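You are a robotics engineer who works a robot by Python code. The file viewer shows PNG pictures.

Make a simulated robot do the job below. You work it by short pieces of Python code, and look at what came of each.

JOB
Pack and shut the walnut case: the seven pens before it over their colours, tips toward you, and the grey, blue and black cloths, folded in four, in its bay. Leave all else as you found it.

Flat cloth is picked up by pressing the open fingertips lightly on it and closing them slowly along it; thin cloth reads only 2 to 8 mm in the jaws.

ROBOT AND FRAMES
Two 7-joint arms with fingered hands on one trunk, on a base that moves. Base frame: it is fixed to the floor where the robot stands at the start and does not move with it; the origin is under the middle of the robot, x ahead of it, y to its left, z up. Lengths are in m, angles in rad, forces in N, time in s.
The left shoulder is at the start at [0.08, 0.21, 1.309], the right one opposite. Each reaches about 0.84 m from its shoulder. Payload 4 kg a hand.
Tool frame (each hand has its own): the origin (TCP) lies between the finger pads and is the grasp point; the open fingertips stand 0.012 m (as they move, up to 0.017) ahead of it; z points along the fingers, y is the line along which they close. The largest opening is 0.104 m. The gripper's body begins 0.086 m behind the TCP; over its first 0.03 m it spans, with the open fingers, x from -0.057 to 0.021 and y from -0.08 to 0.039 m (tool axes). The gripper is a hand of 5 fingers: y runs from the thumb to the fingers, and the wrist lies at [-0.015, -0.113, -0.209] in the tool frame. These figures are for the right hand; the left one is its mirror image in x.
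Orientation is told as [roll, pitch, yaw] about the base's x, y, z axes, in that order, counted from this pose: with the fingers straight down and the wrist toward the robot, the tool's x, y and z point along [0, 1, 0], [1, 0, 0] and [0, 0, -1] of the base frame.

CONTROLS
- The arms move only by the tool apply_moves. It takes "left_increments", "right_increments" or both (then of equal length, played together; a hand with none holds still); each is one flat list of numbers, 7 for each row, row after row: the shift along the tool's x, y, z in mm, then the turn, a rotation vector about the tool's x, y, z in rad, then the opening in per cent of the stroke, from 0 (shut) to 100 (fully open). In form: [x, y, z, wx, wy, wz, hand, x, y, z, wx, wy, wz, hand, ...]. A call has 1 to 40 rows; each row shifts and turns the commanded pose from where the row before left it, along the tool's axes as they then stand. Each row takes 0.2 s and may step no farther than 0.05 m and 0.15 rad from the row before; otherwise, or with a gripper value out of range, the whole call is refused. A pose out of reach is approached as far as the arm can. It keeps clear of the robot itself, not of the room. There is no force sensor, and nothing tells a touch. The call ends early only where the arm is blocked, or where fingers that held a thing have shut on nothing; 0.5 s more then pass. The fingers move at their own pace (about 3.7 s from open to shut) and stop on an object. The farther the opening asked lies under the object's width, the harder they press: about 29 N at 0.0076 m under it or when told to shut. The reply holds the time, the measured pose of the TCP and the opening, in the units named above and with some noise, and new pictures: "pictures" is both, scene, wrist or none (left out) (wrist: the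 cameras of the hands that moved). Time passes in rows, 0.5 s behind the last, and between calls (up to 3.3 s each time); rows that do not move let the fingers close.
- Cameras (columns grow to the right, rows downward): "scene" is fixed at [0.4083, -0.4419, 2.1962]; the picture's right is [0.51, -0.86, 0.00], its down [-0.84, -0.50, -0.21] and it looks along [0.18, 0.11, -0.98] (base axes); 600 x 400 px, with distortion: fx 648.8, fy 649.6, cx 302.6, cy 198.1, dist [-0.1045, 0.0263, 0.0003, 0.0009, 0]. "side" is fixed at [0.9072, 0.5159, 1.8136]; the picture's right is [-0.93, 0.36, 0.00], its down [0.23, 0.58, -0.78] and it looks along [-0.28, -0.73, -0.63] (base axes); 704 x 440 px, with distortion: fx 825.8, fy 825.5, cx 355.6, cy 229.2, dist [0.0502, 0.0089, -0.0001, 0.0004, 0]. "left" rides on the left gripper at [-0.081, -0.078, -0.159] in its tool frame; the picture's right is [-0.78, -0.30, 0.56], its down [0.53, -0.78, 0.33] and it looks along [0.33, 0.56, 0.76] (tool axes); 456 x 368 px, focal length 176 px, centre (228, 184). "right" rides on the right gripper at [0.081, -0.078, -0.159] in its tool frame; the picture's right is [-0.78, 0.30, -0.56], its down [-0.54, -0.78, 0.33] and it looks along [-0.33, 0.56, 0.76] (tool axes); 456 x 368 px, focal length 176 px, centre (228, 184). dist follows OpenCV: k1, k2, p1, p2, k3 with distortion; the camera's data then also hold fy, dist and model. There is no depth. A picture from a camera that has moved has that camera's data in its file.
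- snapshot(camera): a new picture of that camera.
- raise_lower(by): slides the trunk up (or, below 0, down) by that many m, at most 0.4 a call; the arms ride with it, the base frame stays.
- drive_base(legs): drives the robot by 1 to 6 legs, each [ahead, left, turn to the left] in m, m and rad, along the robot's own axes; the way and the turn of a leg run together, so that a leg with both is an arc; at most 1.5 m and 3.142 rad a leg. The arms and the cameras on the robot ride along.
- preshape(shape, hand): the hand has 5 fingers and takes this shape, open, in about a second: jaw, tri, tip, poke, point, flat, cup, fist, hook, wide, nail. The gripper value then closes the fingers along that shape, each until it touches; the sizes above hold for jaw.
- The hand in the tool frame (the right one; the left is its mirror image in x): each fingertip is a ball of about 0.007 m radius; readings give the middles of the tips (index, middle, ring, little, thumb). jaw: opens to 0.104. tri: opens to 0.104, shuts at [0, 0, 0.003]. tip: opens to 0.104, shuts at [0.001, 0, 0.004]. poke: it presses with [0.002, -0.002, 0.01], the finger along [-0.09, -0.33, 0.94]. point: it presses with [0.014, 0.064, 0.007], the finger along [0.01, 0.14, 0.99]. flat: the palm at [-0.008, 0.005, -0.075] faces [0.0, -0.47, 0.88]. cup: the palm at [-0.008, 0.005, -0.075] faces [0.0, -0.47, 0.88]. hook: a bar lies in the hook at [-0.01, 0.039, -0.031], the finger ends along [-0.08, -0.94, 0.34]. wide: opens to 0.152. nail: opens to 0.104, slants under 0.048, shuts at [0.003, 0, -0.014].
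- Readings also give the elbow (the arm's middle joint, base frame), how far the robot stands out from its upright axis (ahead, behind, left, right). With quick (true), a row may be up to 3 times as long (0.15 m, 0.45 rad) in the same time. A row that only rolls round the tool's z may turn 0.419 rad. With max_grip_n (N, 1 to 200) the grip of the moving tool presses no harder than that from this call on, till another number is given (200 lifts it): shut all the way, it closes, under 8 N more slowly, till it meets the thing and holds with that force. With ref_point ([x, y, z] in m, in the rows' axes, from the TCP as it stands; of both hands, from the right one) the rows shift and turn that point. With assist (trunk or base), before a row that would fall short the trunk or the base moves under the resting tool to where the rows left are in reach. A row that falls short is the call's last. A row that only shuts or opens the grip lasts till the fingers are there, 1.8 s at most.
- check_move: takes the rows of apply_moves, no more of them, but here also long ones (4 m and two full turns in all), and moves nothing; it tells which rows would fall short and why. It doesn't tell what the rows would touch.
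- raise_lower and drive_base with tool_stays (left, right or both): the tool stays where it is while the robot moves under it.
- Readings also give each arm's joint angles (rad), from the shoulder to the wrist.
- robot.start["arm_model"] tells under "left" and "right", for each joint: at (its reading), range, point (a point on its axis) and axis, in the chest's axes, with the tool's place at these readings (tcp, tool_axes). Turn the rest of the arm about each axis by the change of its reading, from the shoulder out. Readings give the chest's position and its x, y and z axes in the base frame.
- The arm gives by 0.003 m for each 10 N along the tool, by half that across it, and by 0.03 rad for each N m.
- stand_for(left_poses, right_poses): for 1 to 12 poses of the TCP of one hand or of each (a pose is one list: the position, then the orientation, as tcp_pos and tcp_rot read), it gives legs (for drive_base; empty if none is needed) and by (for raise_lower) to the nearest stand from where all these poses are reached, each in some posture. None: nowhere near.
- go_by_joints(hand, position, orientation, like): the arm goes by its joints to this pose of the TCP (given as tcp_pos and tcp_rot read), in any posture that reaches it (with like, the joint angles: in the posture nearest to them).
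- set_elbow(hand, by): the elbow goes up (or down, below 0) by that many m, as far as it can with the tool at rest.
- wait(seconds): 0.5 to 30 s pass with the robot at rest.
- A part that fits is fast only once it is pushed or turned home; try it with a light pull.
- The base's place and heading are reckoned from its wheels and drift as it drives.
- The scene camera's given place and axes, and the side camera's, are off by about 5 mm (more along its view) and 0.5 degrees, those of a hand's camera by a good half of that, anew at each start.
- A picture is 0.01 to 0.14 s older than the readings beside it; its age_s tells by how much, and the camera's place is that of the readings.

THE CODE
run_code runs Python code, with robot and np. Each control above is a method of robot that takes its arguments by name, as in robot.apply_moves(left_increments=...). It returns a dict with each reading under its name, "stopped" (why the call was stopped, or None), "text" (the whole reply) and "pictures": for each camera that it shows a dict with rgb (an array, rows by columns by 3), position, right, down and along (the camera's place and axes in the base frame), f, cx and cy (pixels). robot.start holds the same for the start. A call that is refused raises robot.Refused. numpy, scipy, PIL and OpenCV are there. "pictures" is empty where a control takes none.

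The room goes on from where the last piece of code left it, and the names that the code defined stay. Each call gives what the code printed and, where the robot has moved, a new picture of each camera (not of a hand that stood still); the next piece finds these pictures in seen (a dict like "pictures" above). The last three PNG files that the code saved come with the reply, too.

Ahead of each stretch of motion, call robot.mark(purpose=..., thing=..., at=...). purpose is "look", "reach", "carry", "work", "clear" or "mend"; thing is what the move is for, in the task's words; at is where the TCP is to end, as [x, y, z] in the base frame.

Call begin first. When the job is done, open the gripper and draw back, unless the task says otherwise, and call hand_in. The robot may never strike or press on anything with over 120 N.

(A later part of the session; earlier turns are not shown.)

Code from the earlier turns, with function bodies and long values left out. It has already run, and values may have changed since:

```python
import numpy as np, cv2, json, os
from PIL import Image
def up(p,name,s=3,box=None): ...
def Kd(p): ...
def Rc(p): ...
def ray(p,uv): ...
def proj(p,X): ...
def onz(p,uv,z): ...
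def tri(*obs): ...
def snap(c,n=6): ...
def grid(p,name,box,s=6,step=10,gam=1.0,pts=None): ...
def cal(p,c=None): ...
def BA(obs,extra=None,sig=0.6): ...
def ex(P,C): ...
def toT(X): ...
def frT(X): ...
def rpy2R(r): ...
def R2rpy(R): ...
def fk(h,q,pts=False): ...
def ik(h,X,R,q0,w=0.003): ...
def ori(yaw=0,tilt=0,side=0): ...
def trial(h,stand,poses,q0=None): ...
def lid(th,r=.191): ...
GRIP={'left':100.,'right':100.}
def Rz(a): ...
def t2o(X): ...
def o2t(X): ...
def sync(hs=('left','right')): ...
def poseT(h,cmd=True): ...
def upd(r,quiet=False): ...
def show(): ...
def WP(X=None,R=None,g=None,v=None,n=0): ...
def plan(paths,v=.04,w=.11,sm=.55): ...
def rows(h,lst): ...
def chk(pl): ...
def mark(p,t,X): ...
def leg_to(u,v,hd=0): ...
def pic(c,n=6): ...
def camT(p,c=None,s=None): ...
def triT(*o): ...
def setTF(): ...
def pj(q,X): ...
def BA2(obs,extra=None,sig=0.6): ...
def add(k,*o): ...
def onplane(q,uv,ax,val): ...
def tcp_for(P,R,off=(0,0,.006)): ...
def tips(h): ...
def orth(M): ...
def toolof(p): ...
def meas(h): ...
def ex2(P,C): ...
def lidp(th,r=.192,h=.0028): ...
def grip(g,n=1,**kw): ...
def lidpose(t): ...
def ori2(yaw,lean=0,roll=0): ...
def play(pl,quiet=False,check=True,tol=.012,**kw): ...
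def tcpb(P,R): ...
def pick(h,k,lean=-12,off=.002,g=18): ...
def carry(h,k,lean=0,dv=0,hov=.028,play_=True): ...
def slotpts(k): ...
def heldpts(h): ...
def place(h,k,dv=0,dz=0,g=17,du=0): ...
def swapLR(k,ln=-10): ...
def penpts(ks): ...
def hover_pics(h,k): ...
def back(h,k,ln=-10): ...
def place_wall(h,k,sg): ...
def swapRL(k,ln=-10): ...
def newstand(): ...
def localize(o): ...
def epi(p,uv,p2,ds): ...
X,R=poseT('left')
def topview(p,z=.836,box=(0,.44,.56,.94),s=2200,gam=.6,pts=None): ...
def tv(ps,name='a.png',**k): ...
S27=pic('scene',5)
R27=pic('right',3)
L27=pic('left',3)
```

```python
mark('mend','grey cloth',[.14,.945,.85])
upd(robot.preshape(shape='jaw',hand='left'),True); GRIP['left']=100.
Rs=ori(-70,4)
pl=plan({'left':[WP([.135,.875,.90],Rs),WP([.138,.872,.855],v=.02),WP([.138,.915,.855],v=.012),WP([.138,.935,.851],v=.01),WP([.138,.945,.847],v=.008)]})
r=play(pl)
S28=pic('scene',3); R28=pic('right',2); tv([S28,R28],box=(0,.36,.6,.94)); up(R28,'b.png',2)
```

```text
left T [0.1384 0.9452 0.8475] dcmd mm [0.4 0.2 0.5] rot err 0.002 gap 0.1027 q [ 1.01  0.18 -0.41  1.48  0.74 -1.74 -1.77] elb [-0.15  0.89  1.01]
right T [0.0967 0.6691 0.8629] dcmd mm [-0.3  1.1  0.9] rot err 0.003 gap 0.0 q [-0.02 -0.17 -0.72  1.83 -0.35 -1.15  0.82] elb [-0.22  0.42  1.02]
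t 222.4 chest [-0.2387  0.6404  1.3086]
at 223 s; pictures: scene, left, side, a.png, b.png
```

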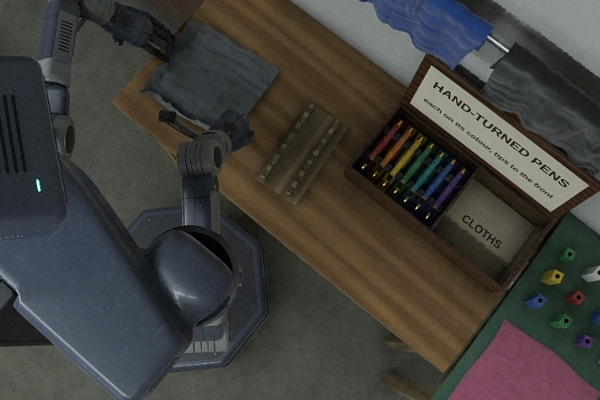

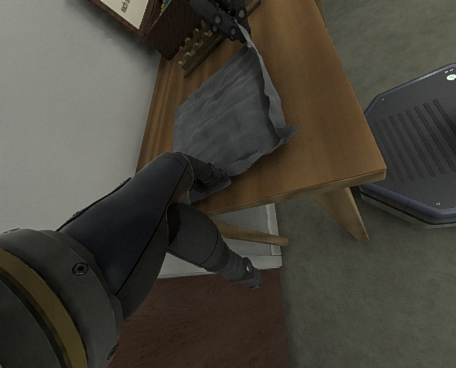

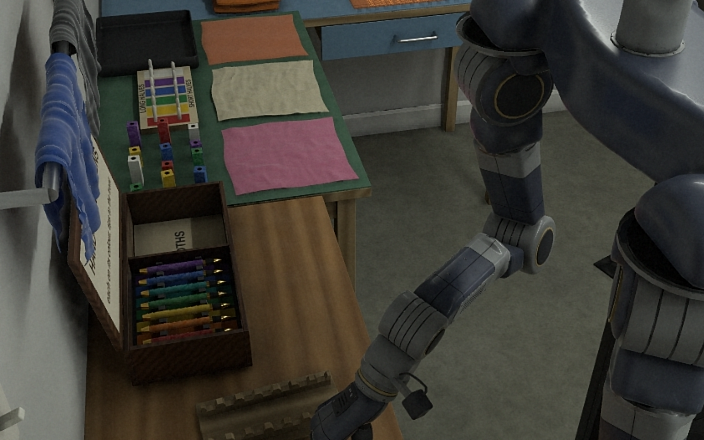

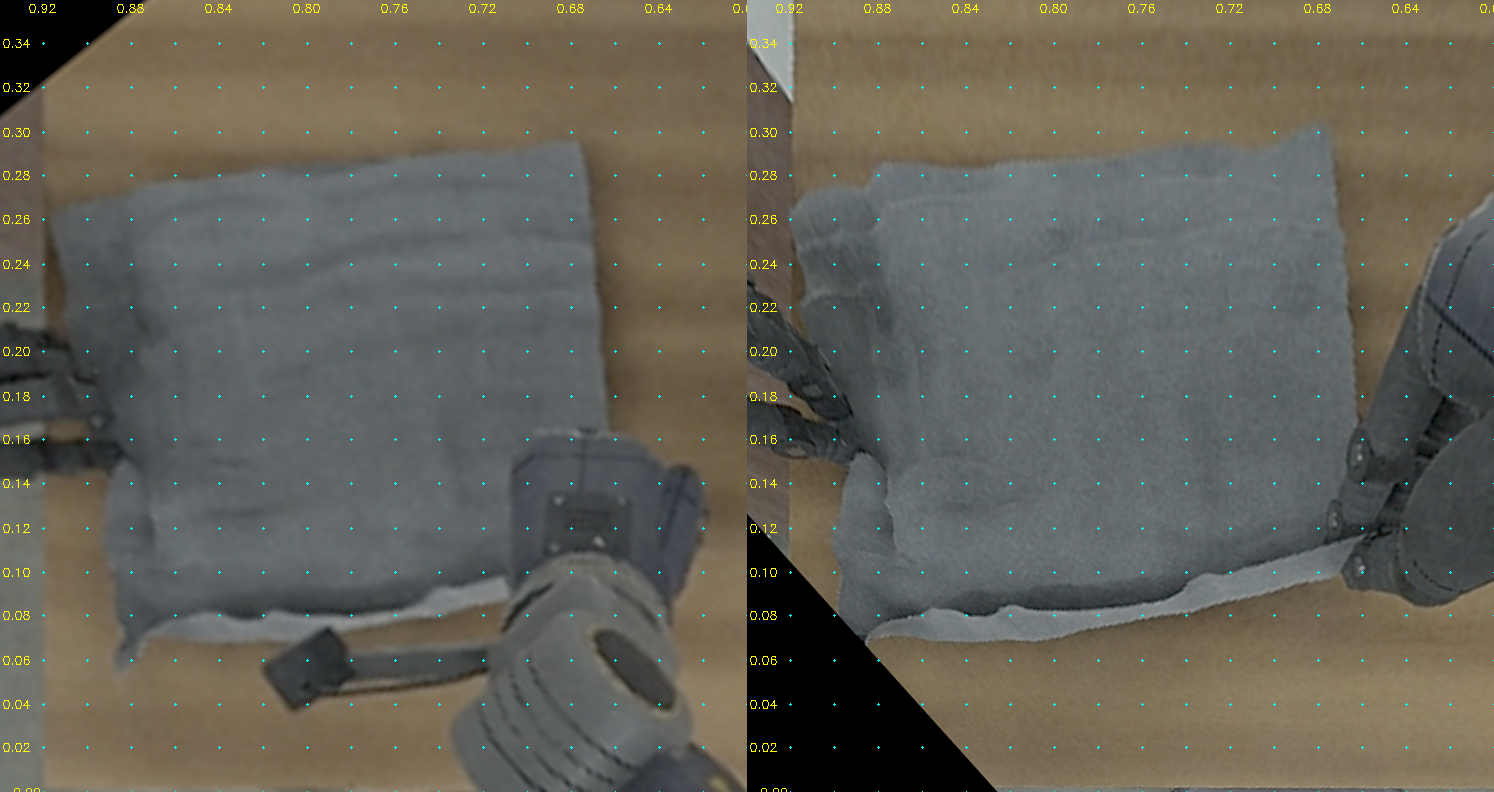

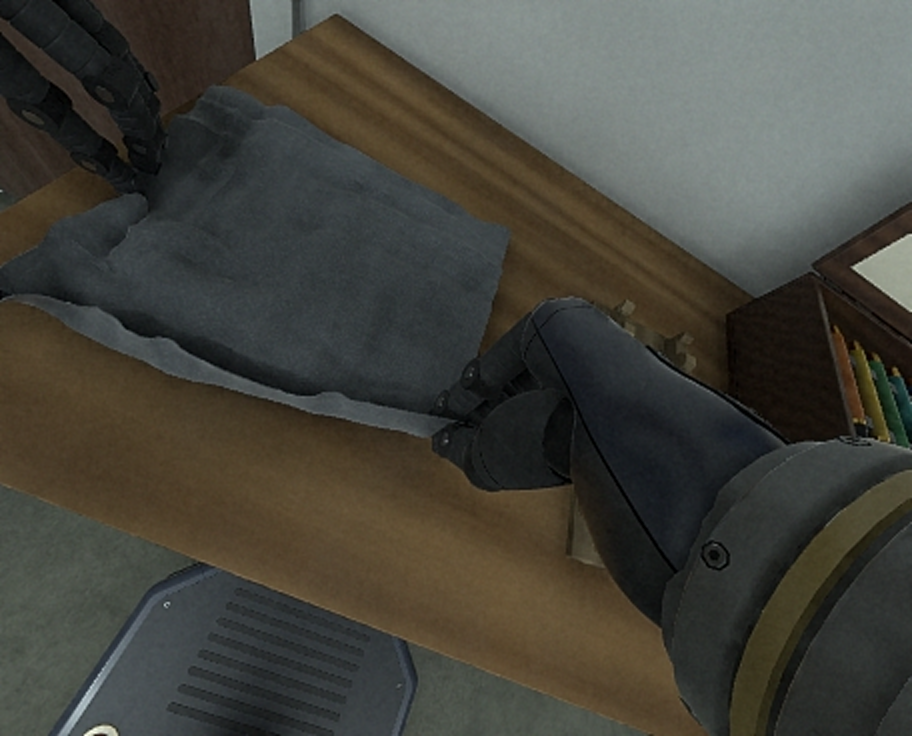

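```python
Rl=ori(-15,0)
mark('reach','grey cloth',[.073,.858,.848])
r=play(plan({'left':[WP([.138,.945,.875],v=.015),WP([.10,.89,.895],ori(-40,2),36),WP([.073,.858,.885],Rl,n=3)]}))
S29=pic('scene',3); R29=pic('right',2); L29=pic('left',2)
grid(camT(L29),'a.png',(170,160,370,310),6,10,.6,tips('left')[[0,1,4]]); grid(camT(R29),'b.png',(0,60,230,230),5,10,.6); tv([S29],'c.png',box=(0,.36,.6,.94))
```

```text
left T [0.0732 0.8594 0.8848] dcmd mm [ 0.2  1.4 -0.2] rot err 0.002 gap 0.0377 q [ 1.16 -0.59 -0.44  2.13  0.33 -1.28 -1.14] elb [-0.24  0.69  1.07]
right T [0.0966 0.6686 0.8629] dcmd mm [-0.4  0.6  0.9] rot err 0.003 gap 0.0 q [-0.02 -0.17 -0.72  1.83 -0.35 -1.15  0.82] elb [-0.22  0.42  1.02]
t 226.2 chest [-0.2393  0.6396  1.3082]
at 226 s; pictures: scene, left, side, a.png, b.png, c.png
```

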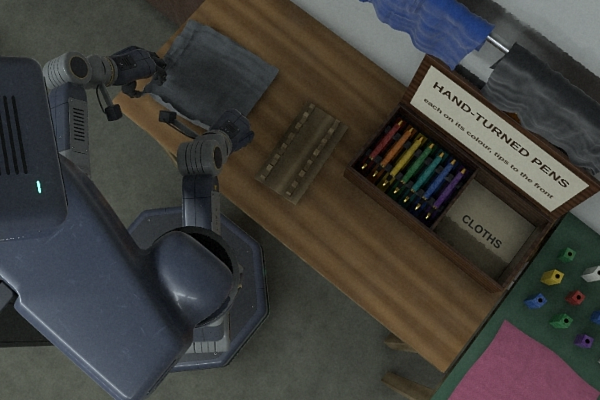

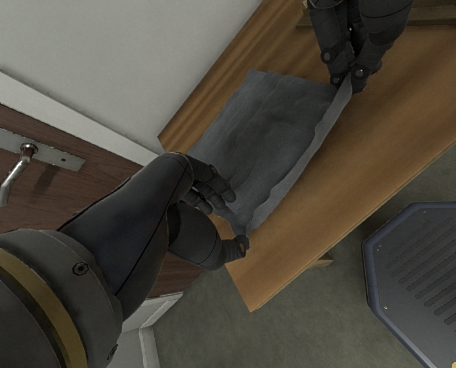

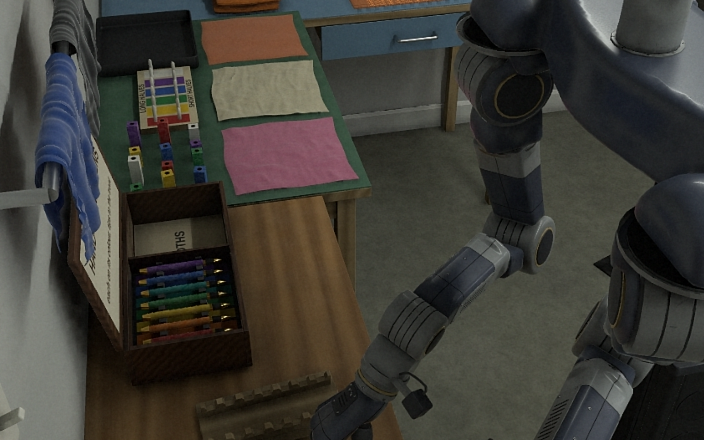

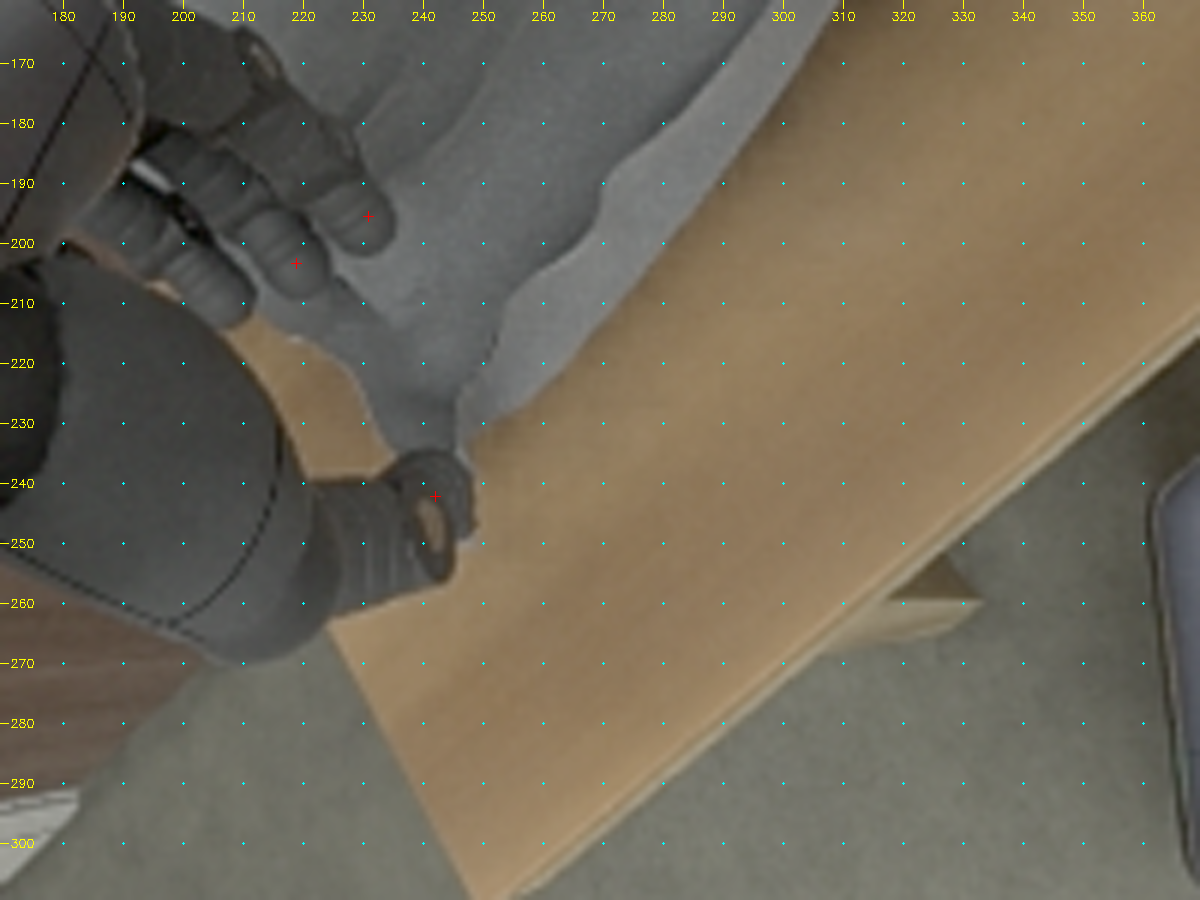

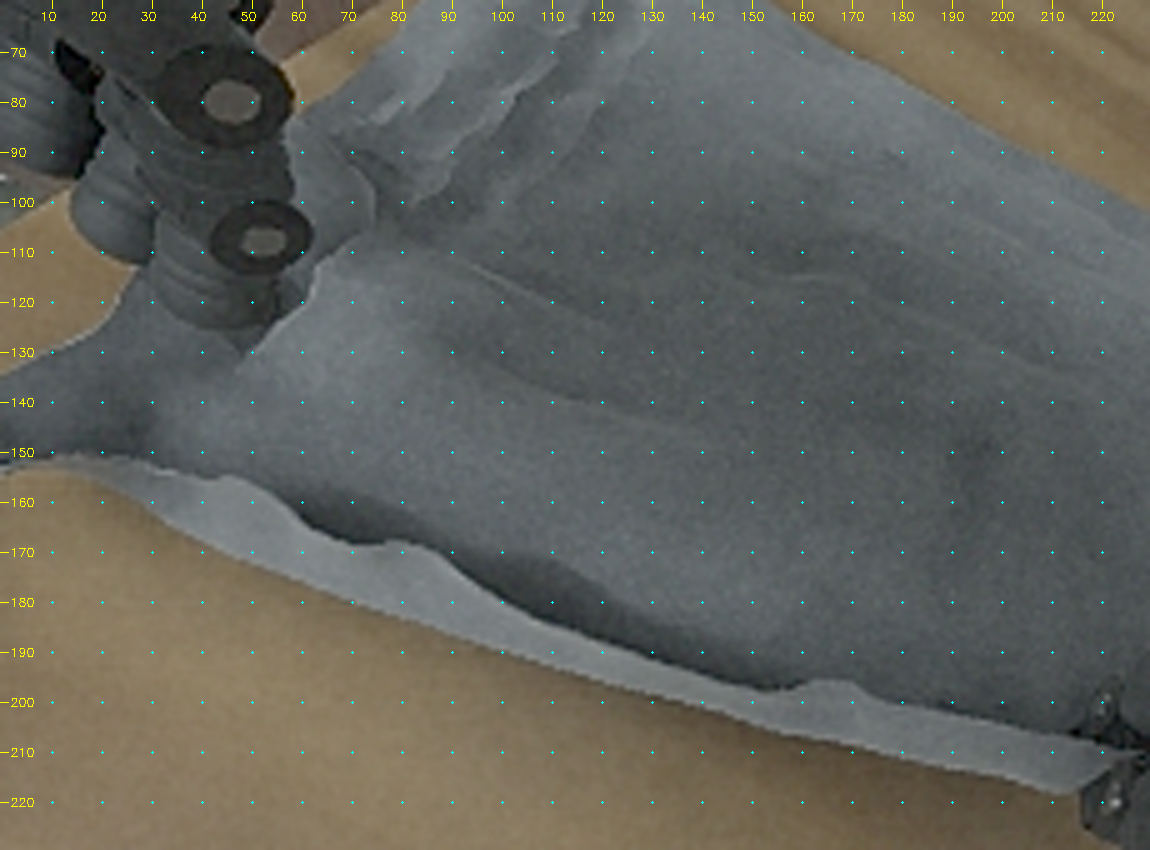

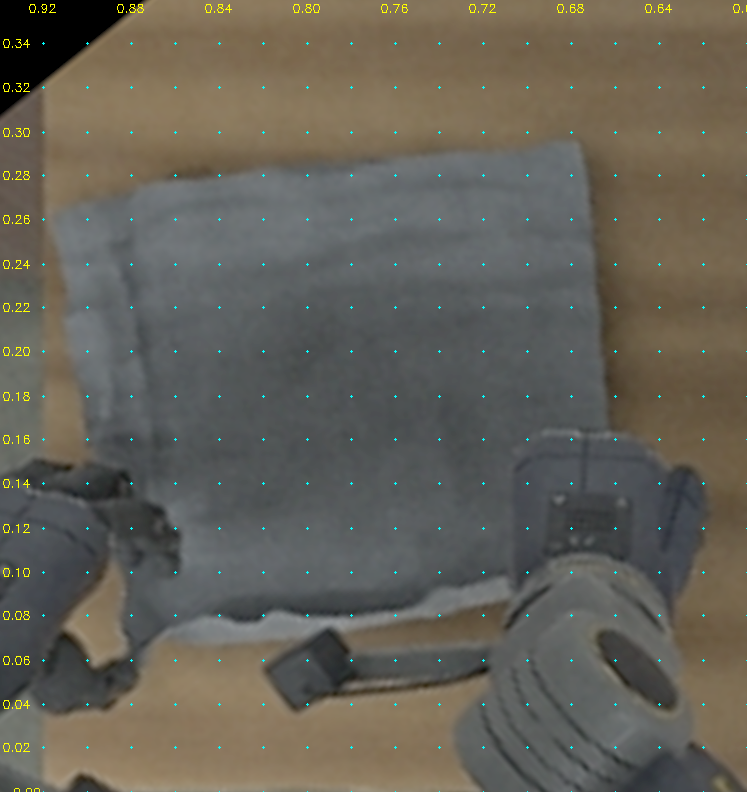

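```python
play(plan({'left':[WP([.068,.849,.868],v=.015),WP([.068,.849,.847],v=.008)]}),quiet=True)
r=grip({'left':0},max_grip_n=200,quiet=True); print(r['left_finger_gap'],r['left_fingertips'])
L30=pic('left',1); grid(camT(L30),'a.png',(170,160,370,310),5,10,.6,tips('left')[[0,1,4]])
mark('work','grey cloth',[.277,.683,.86])
pl=plan({'left':[WP([.075,.851,.875],v=.012),WP([.145,.860,.915],ori(-8,-5))],'right':[WP([.102,.669,.885],v=.012),WP([.168,.674,.918],ori(5,-8,8))]},v=.022)
r=play(pl)
R30=pic('right',1); L30=pic('left',1); up(R30,'b.png',2); up(L30,'c.png',2)
```

```text
0.0 [[-0.0084, 0.0041, 0.0053], [0.0099, -0.0018, 0.0041], [0.0284, 0.0002, -0.0001], [0.0421, 0.0007, -0.0118], [-0.0003, -0.0047, 0.0016]]
left T [0.1447 0.8609 0.9146] dcmd mm [-0.3  0.9 -0.4] rot err 0.006 gap 0.0 q [ 1.35 -0.29 -0.99  2.05  0.06 -1.41 -0.58] elb [-0.2   0.76  1.02]
right T [0.1682 0.6744 0.9193] dcmd mm [0.2 0.4 1.3] rot err 0.003 gap 0.0 q [ 0.01  0.24 -0.78  1.76 -0.06 -1.44  0.75] elb [-0.1   0.41  1.01]
t 232.9 chest [-0.2385  0.6397  1.3082]
at 233 s; pictures: scene, right, left, side, a.png, b.png, c.png
```

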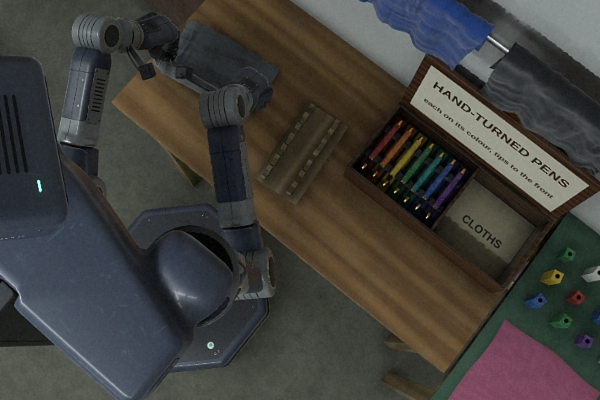

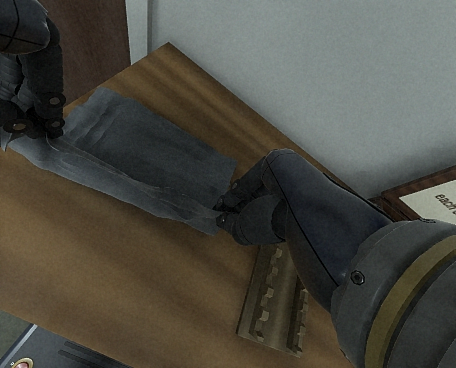

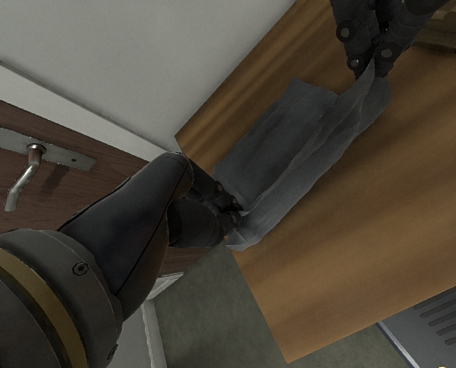

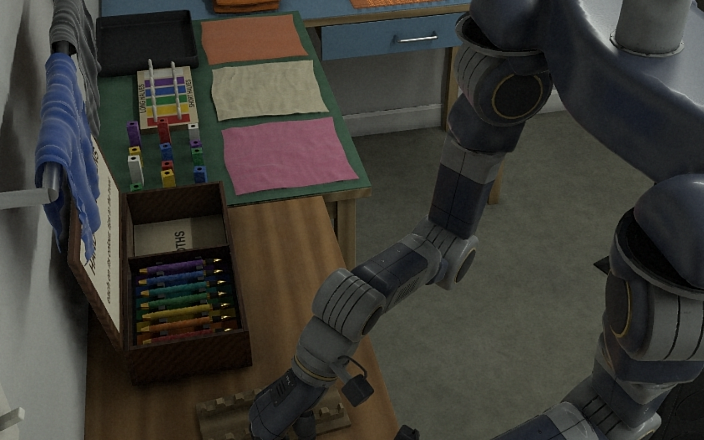

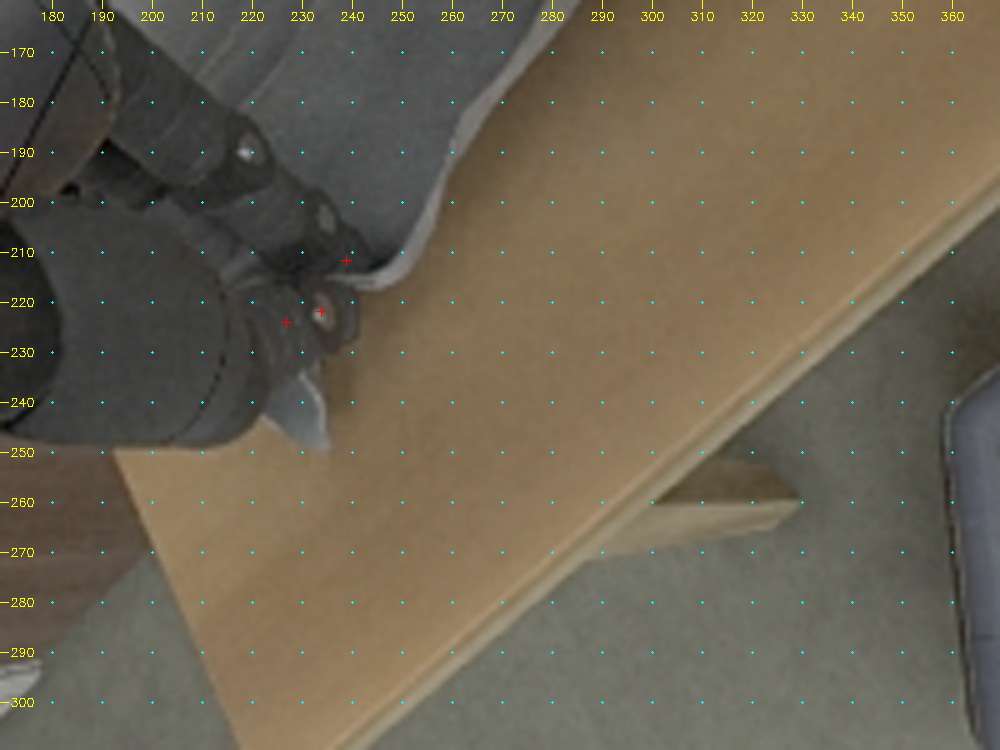

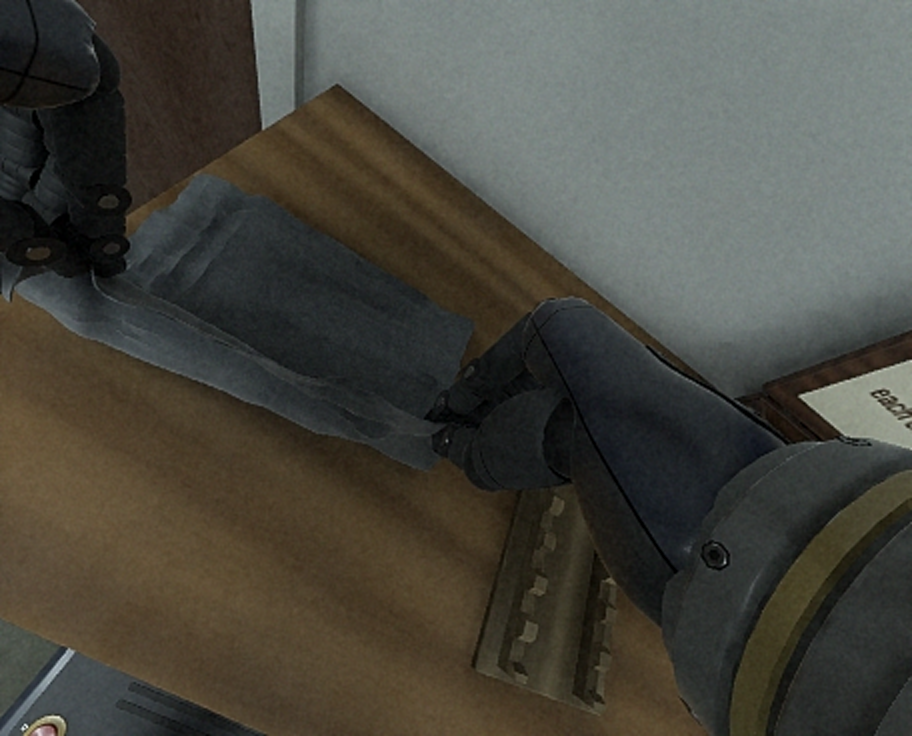

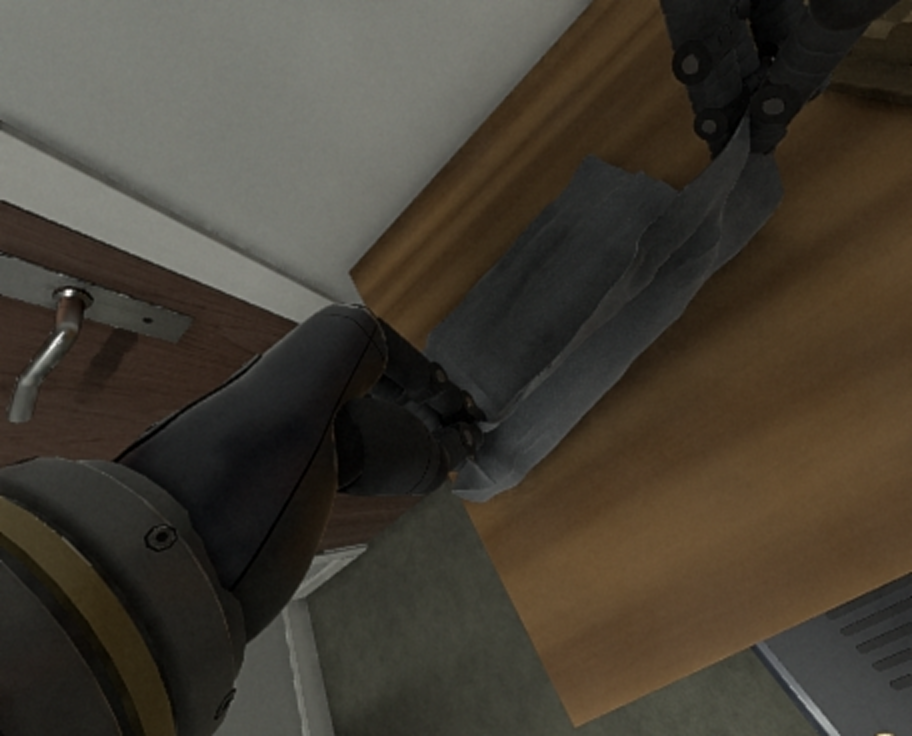

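```python
pl=plan({'left':[WP([.21,.868,.895],ori(0,-14)),WP([.252,.873,.858],ori(3,-20),v=.015)],'right':[WP([.235,.679,.898],ori(7,-15,5)),WP([.277,.684,.858],ori(7,-20,3),v=.015)]},v=.022)
r=play(pl)
R31=pic('right',2); L31=pic('left',2); S31=pic('scene',2); up(R31,'b.png',2.5); up(L31,'c.png',2.5); tv([S31,R31,L31],box=(0.1,.36,.62,.94),s=1800)
```

```text
left T [0.253  0.8738 0.8575] dcmd mm [ 1.   0.8 -0.5] rot err 0.005 gap 0.0 q [ 0.8   0.56 -1.1   1.4   0.38 -1.38  0.32] elb [-0.07  0.97  1.05]
right T [0.2775 0.6851 0.8589] dcmd mm [0.5 1.1 0.9] rot err 0.003 gap 0.0 q [-0.14  0.68 -0.66  1.04  0.3  -1.29  0.61] elb [0.02 0.44 1.07]
t 235.8 chest [-0.2371  0.6404  1.3082]
at 237 s; pictures: scene, right, left, side, b.png, c.png, a.png
```

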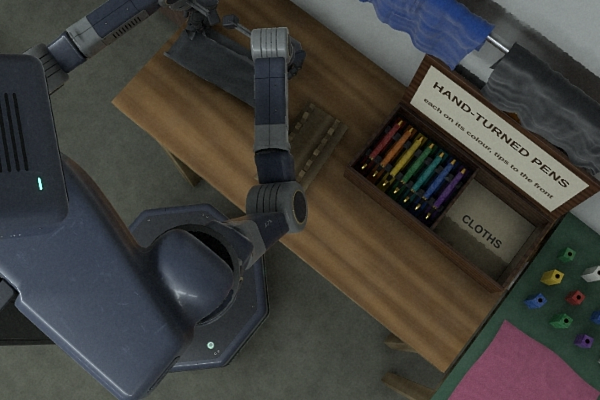

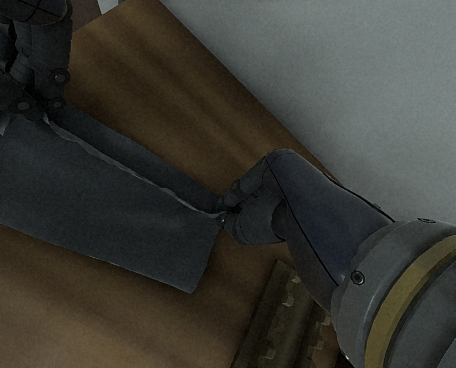

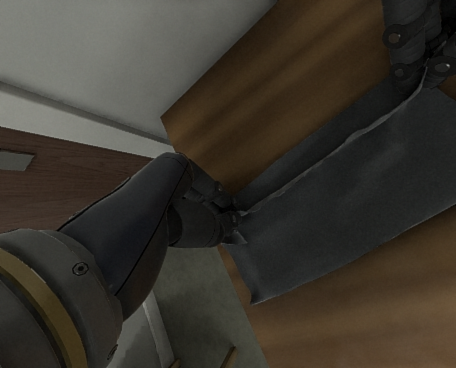

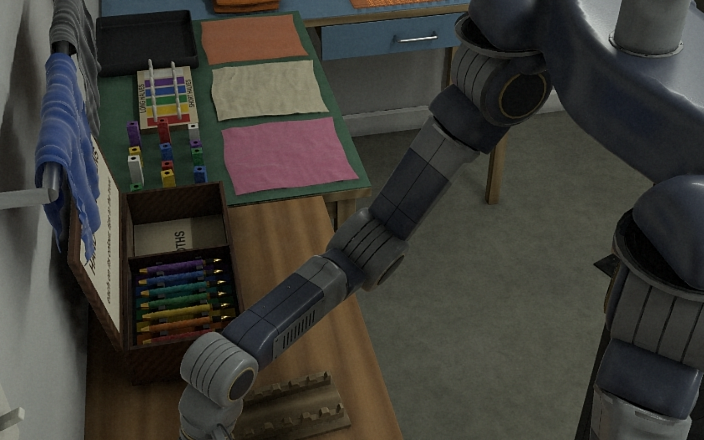

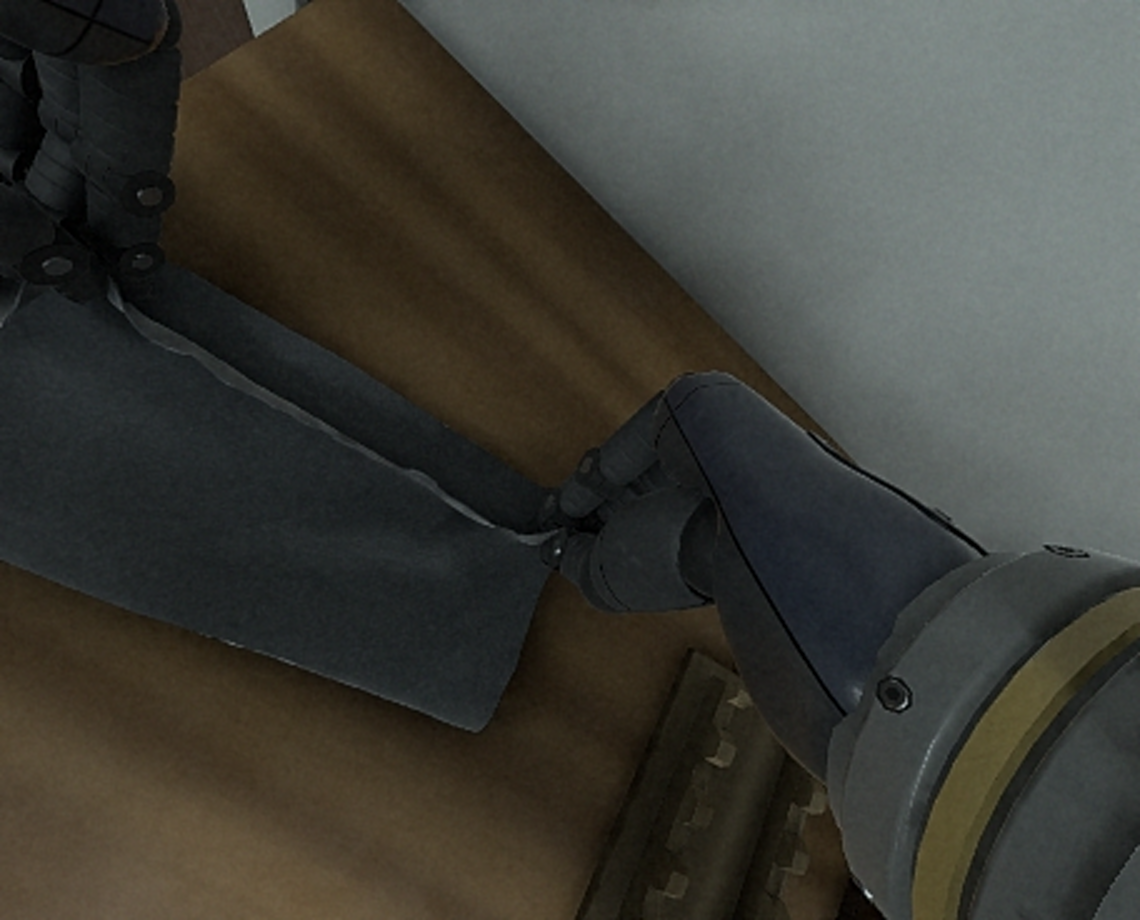

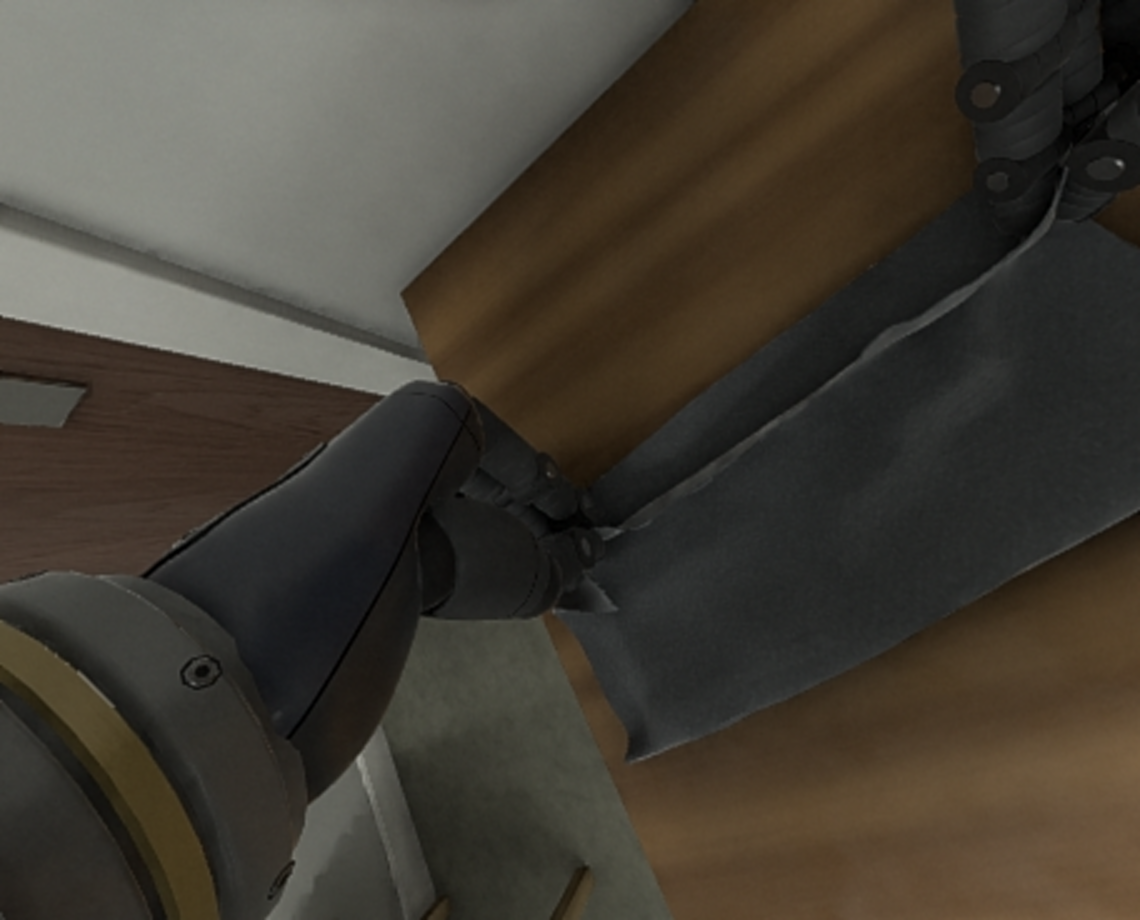

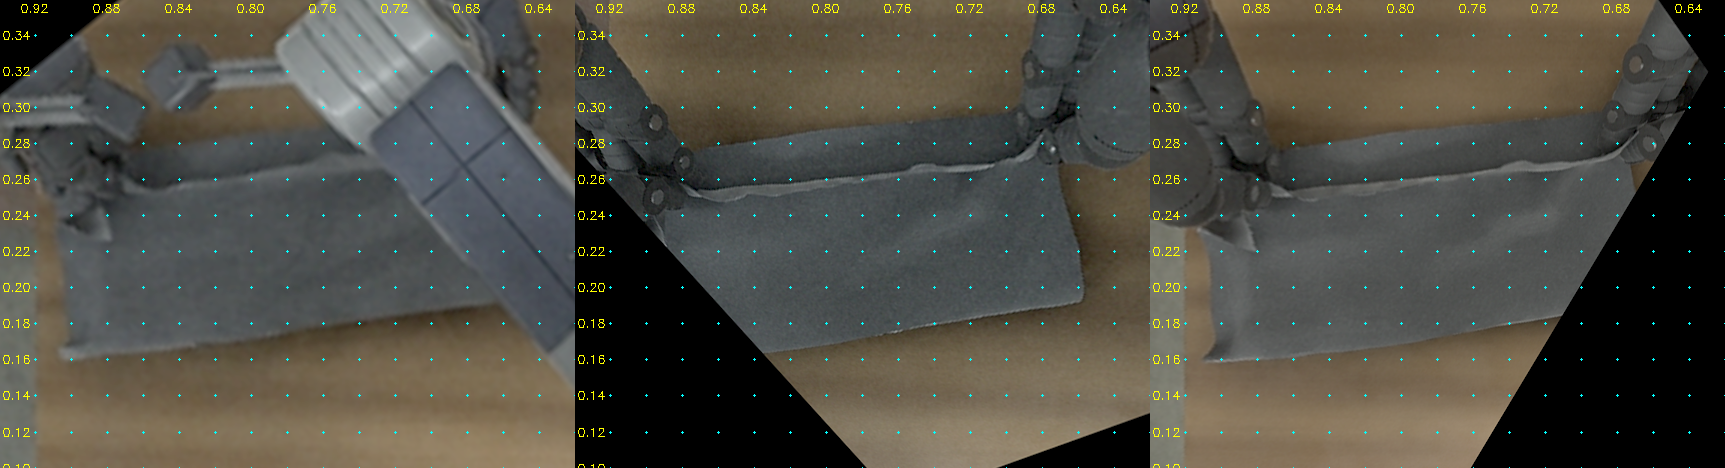

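```python
show()
ps=pic('scene',1); pd=pic('side',1)
tv([ps,pd],'a.png',box=(0.05,0.44,0.55,0.97),z=0.84,s=1800)
up(pd,'b.png',2)
```

```text
left T [0.253  0.8738 0.8575] dcmd mm [ 1.   0.8 -0.5] rot err 0.005 gap 0.0 q [ 0.8   0.56 -1.1   1.4   0.38 -1.38  0.32] elb [-0.07  0.97  1.05]
right T [0.2775 0.6851 0.8589] dcmd mm [0.5 1.1 0.9] rot err 0.003 gap 0.0 q [-0.14  0.68 -0.66  1.04  0.3  -1.29  0.61] elb [0.02 0.44 1.07]
t 235.8 chest [-0.2371  0.6404  1.3082]
at 241 s; pictures: a.png, b.png
```

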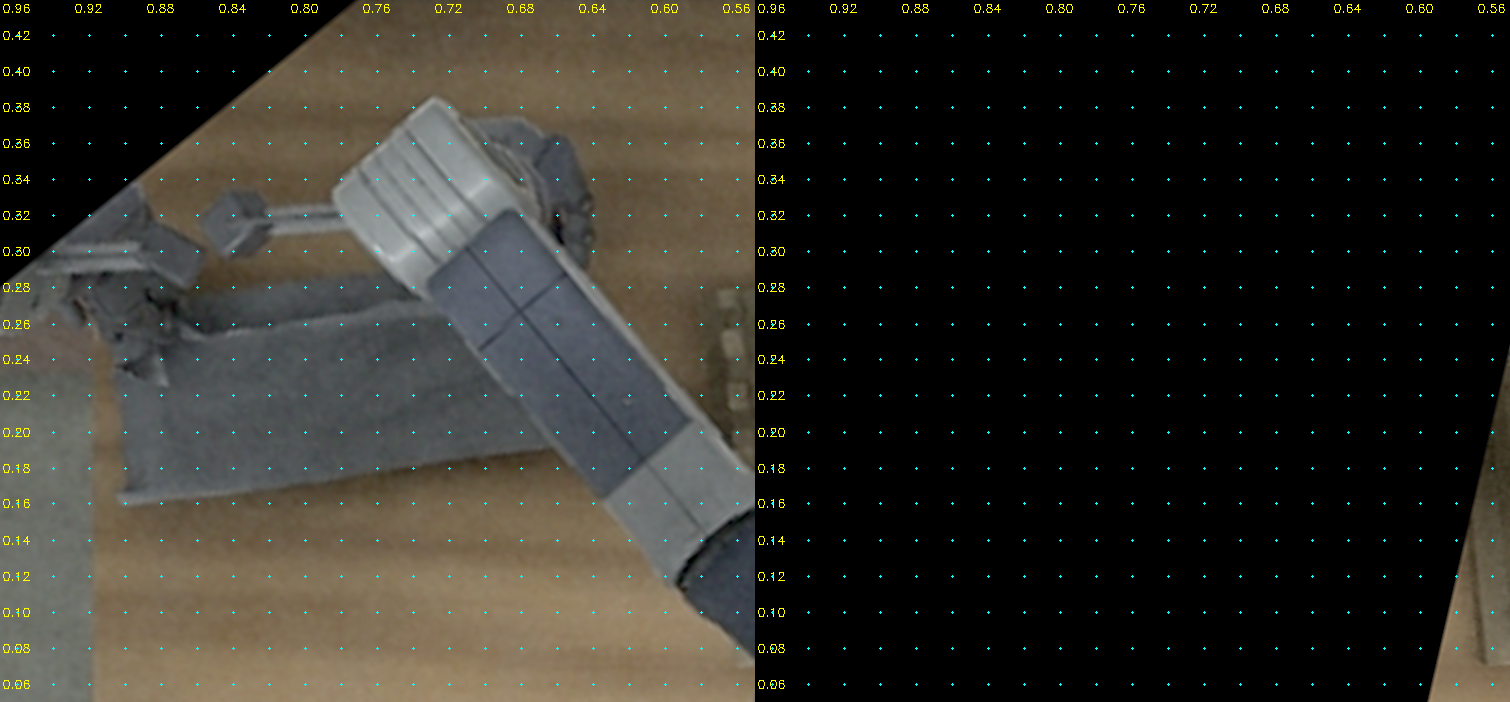

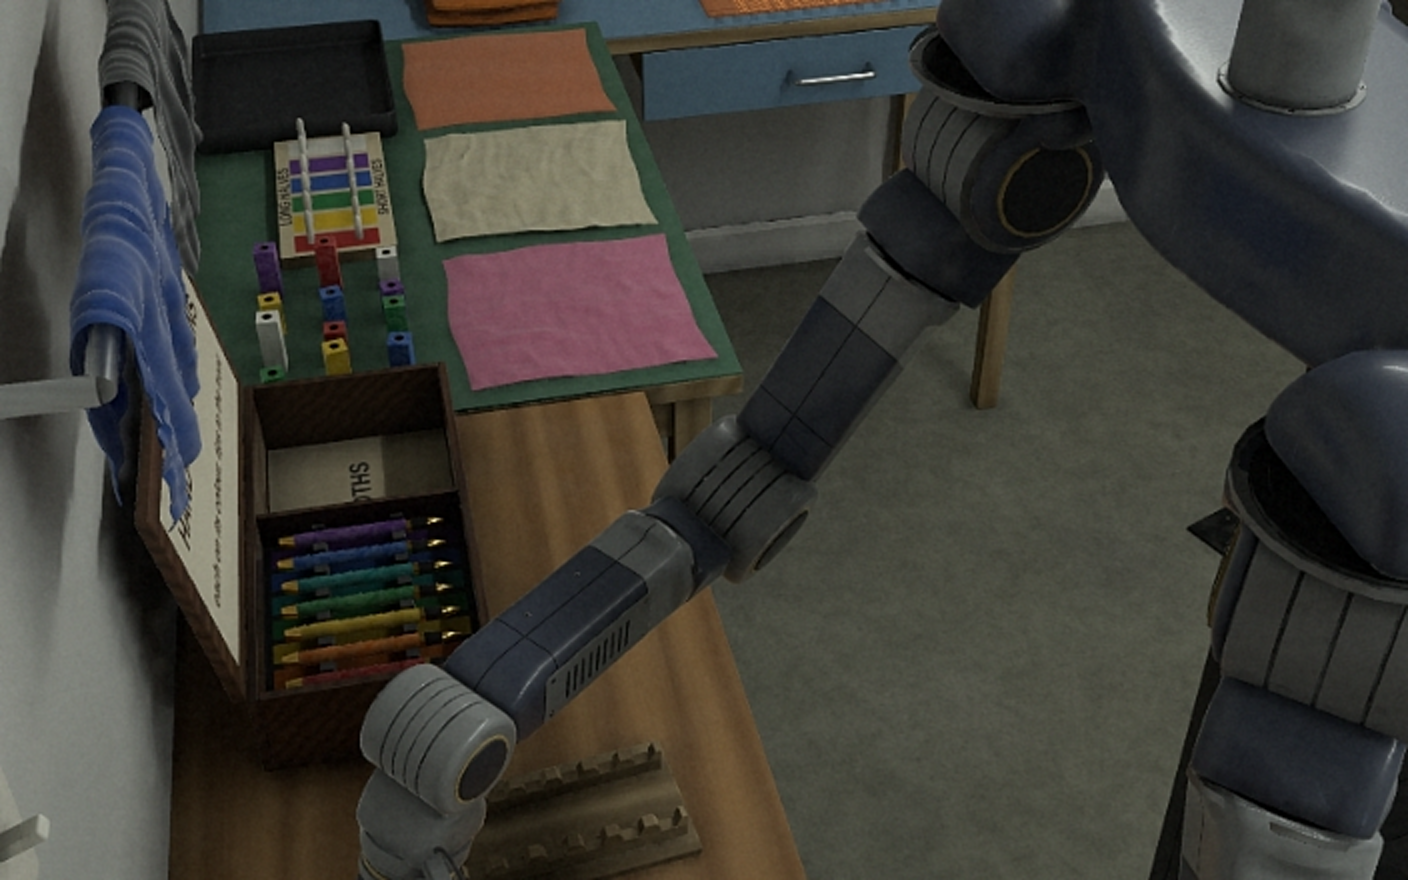

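```python
pl_=pic('left',3); pr_=pic('right',3)
Image.fromarray(np.hstack([cv2.resize((255*(p['rgb']/255.)**.7).astype(np.uint8),None,fx=2,fy=2,interpolation=cv2.INTER_CUBIC) for p in (pl_,pr_)])).save('a.png')
tv([pl_,pr_],'b.png',box=(0.1,0.36,0.6,0.97),z=0.84,s=2000)
print(tips('left').round(3)); print(tips('right').round(3))
```

```text
[[0.258 0.867 0.85 ]
 [0.245 0.883 0.861]
 [0.252 0.902 0.858]
 [0.256 0.916 0.869]
 [0.252 0.872 0.856]]
[[0.278 0.693 0.855]
 [0.28  0.673 0.85 ]
 [0.28  0.658 0.856]
 [0.287 0.642 0.866]
 [0.276 0.683 0.857]]
at 245 s; pictures: a.png, b.png
```

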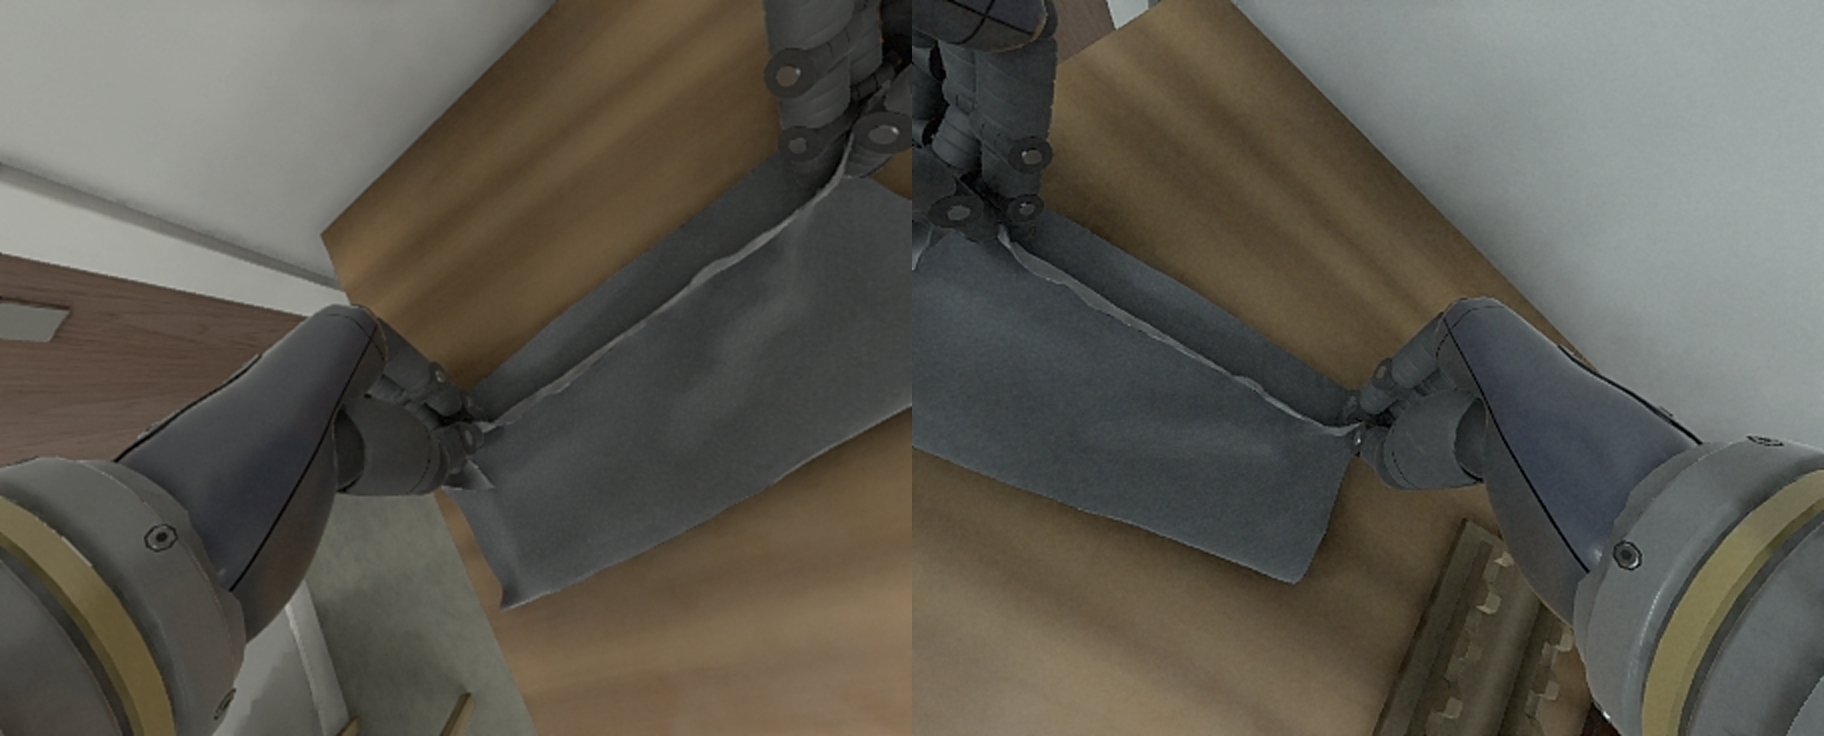

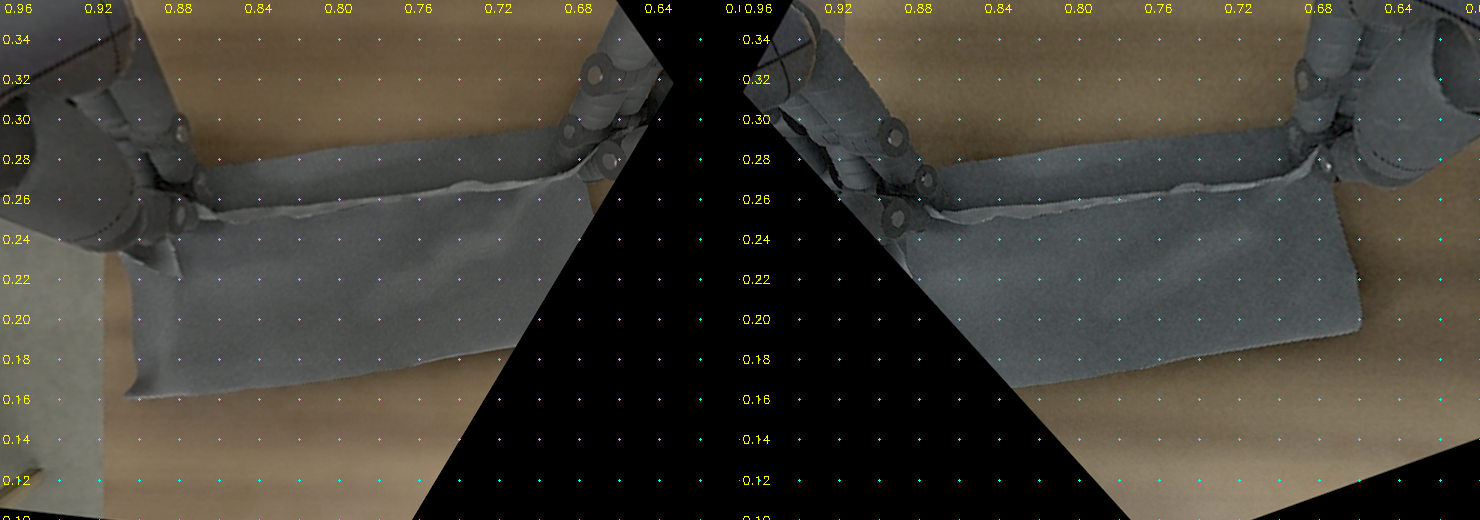

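```python
mark('clear','grey cloth',[0.33,0.69,0.90])
XL,RL=poseT('left'); XR,RR=poseT('right')
d=np.array([np.cos(np.radians(7)),np.sin(np.radians(7)),0])
play(plan({'left':[WP(XL+.005*d,g=0,v=.01),WP(g=22,n=4),WP(XL+.04*d+[0,0.006,0.0],v=.012),WP(XL+.055*d+[0,0.008,0.05],v=.025)],
           'right':[WP(XR+.004*d,g=0,v=.01),WP(g=22,n=4),WP(XR+.038*d+[0,0.002,0.0],v=.012),WP(XR+.05*d+[0,0,0.05],v=.025)]}))
def look(box=(0.1,0.36,0.6,0.97),z=0.84,s=1500,cams=('scene','left','right'),n=2):
    P={c:pic(c,n) for c in cams}
    Image.fromarray(np.hstack([cv2.resize((255*(P[c]['rgb']/255.)**.65).astype(np.uint8),None,fx=2,fy=2,interpolation=cv2.INTER_CUBIC) for c in ('left','right') if c in P])).save('a.png')
    tv(list(P.values()),'b.png',box=box,z=z,s=s); return P
P=look()
```

```text
left T [0.3063 0.8881 0.907 ] dcmd mm [-0.2  0.4 -1. ] rot err 0.005 gap 0.0237 q [ 0.66  0.77 -1.    1.26  0.52 -1.43  0.32] elb [-0.01  0.99  1.09]
right T [0.327  0.6914 0.9091] dcmd mm [0.4 1.3 1.1] rot err 0.003 gap 0.0234 q [-0.19  0.87 -0.6   0.88  0.37 -1.33  0.56] elb [0.06 0.46 1.1 ]
t 248.7 chest [-0.2364  0.6407  1.3088]
at 249 s; pictures: scene, right, left, side, a.png, b.png
```

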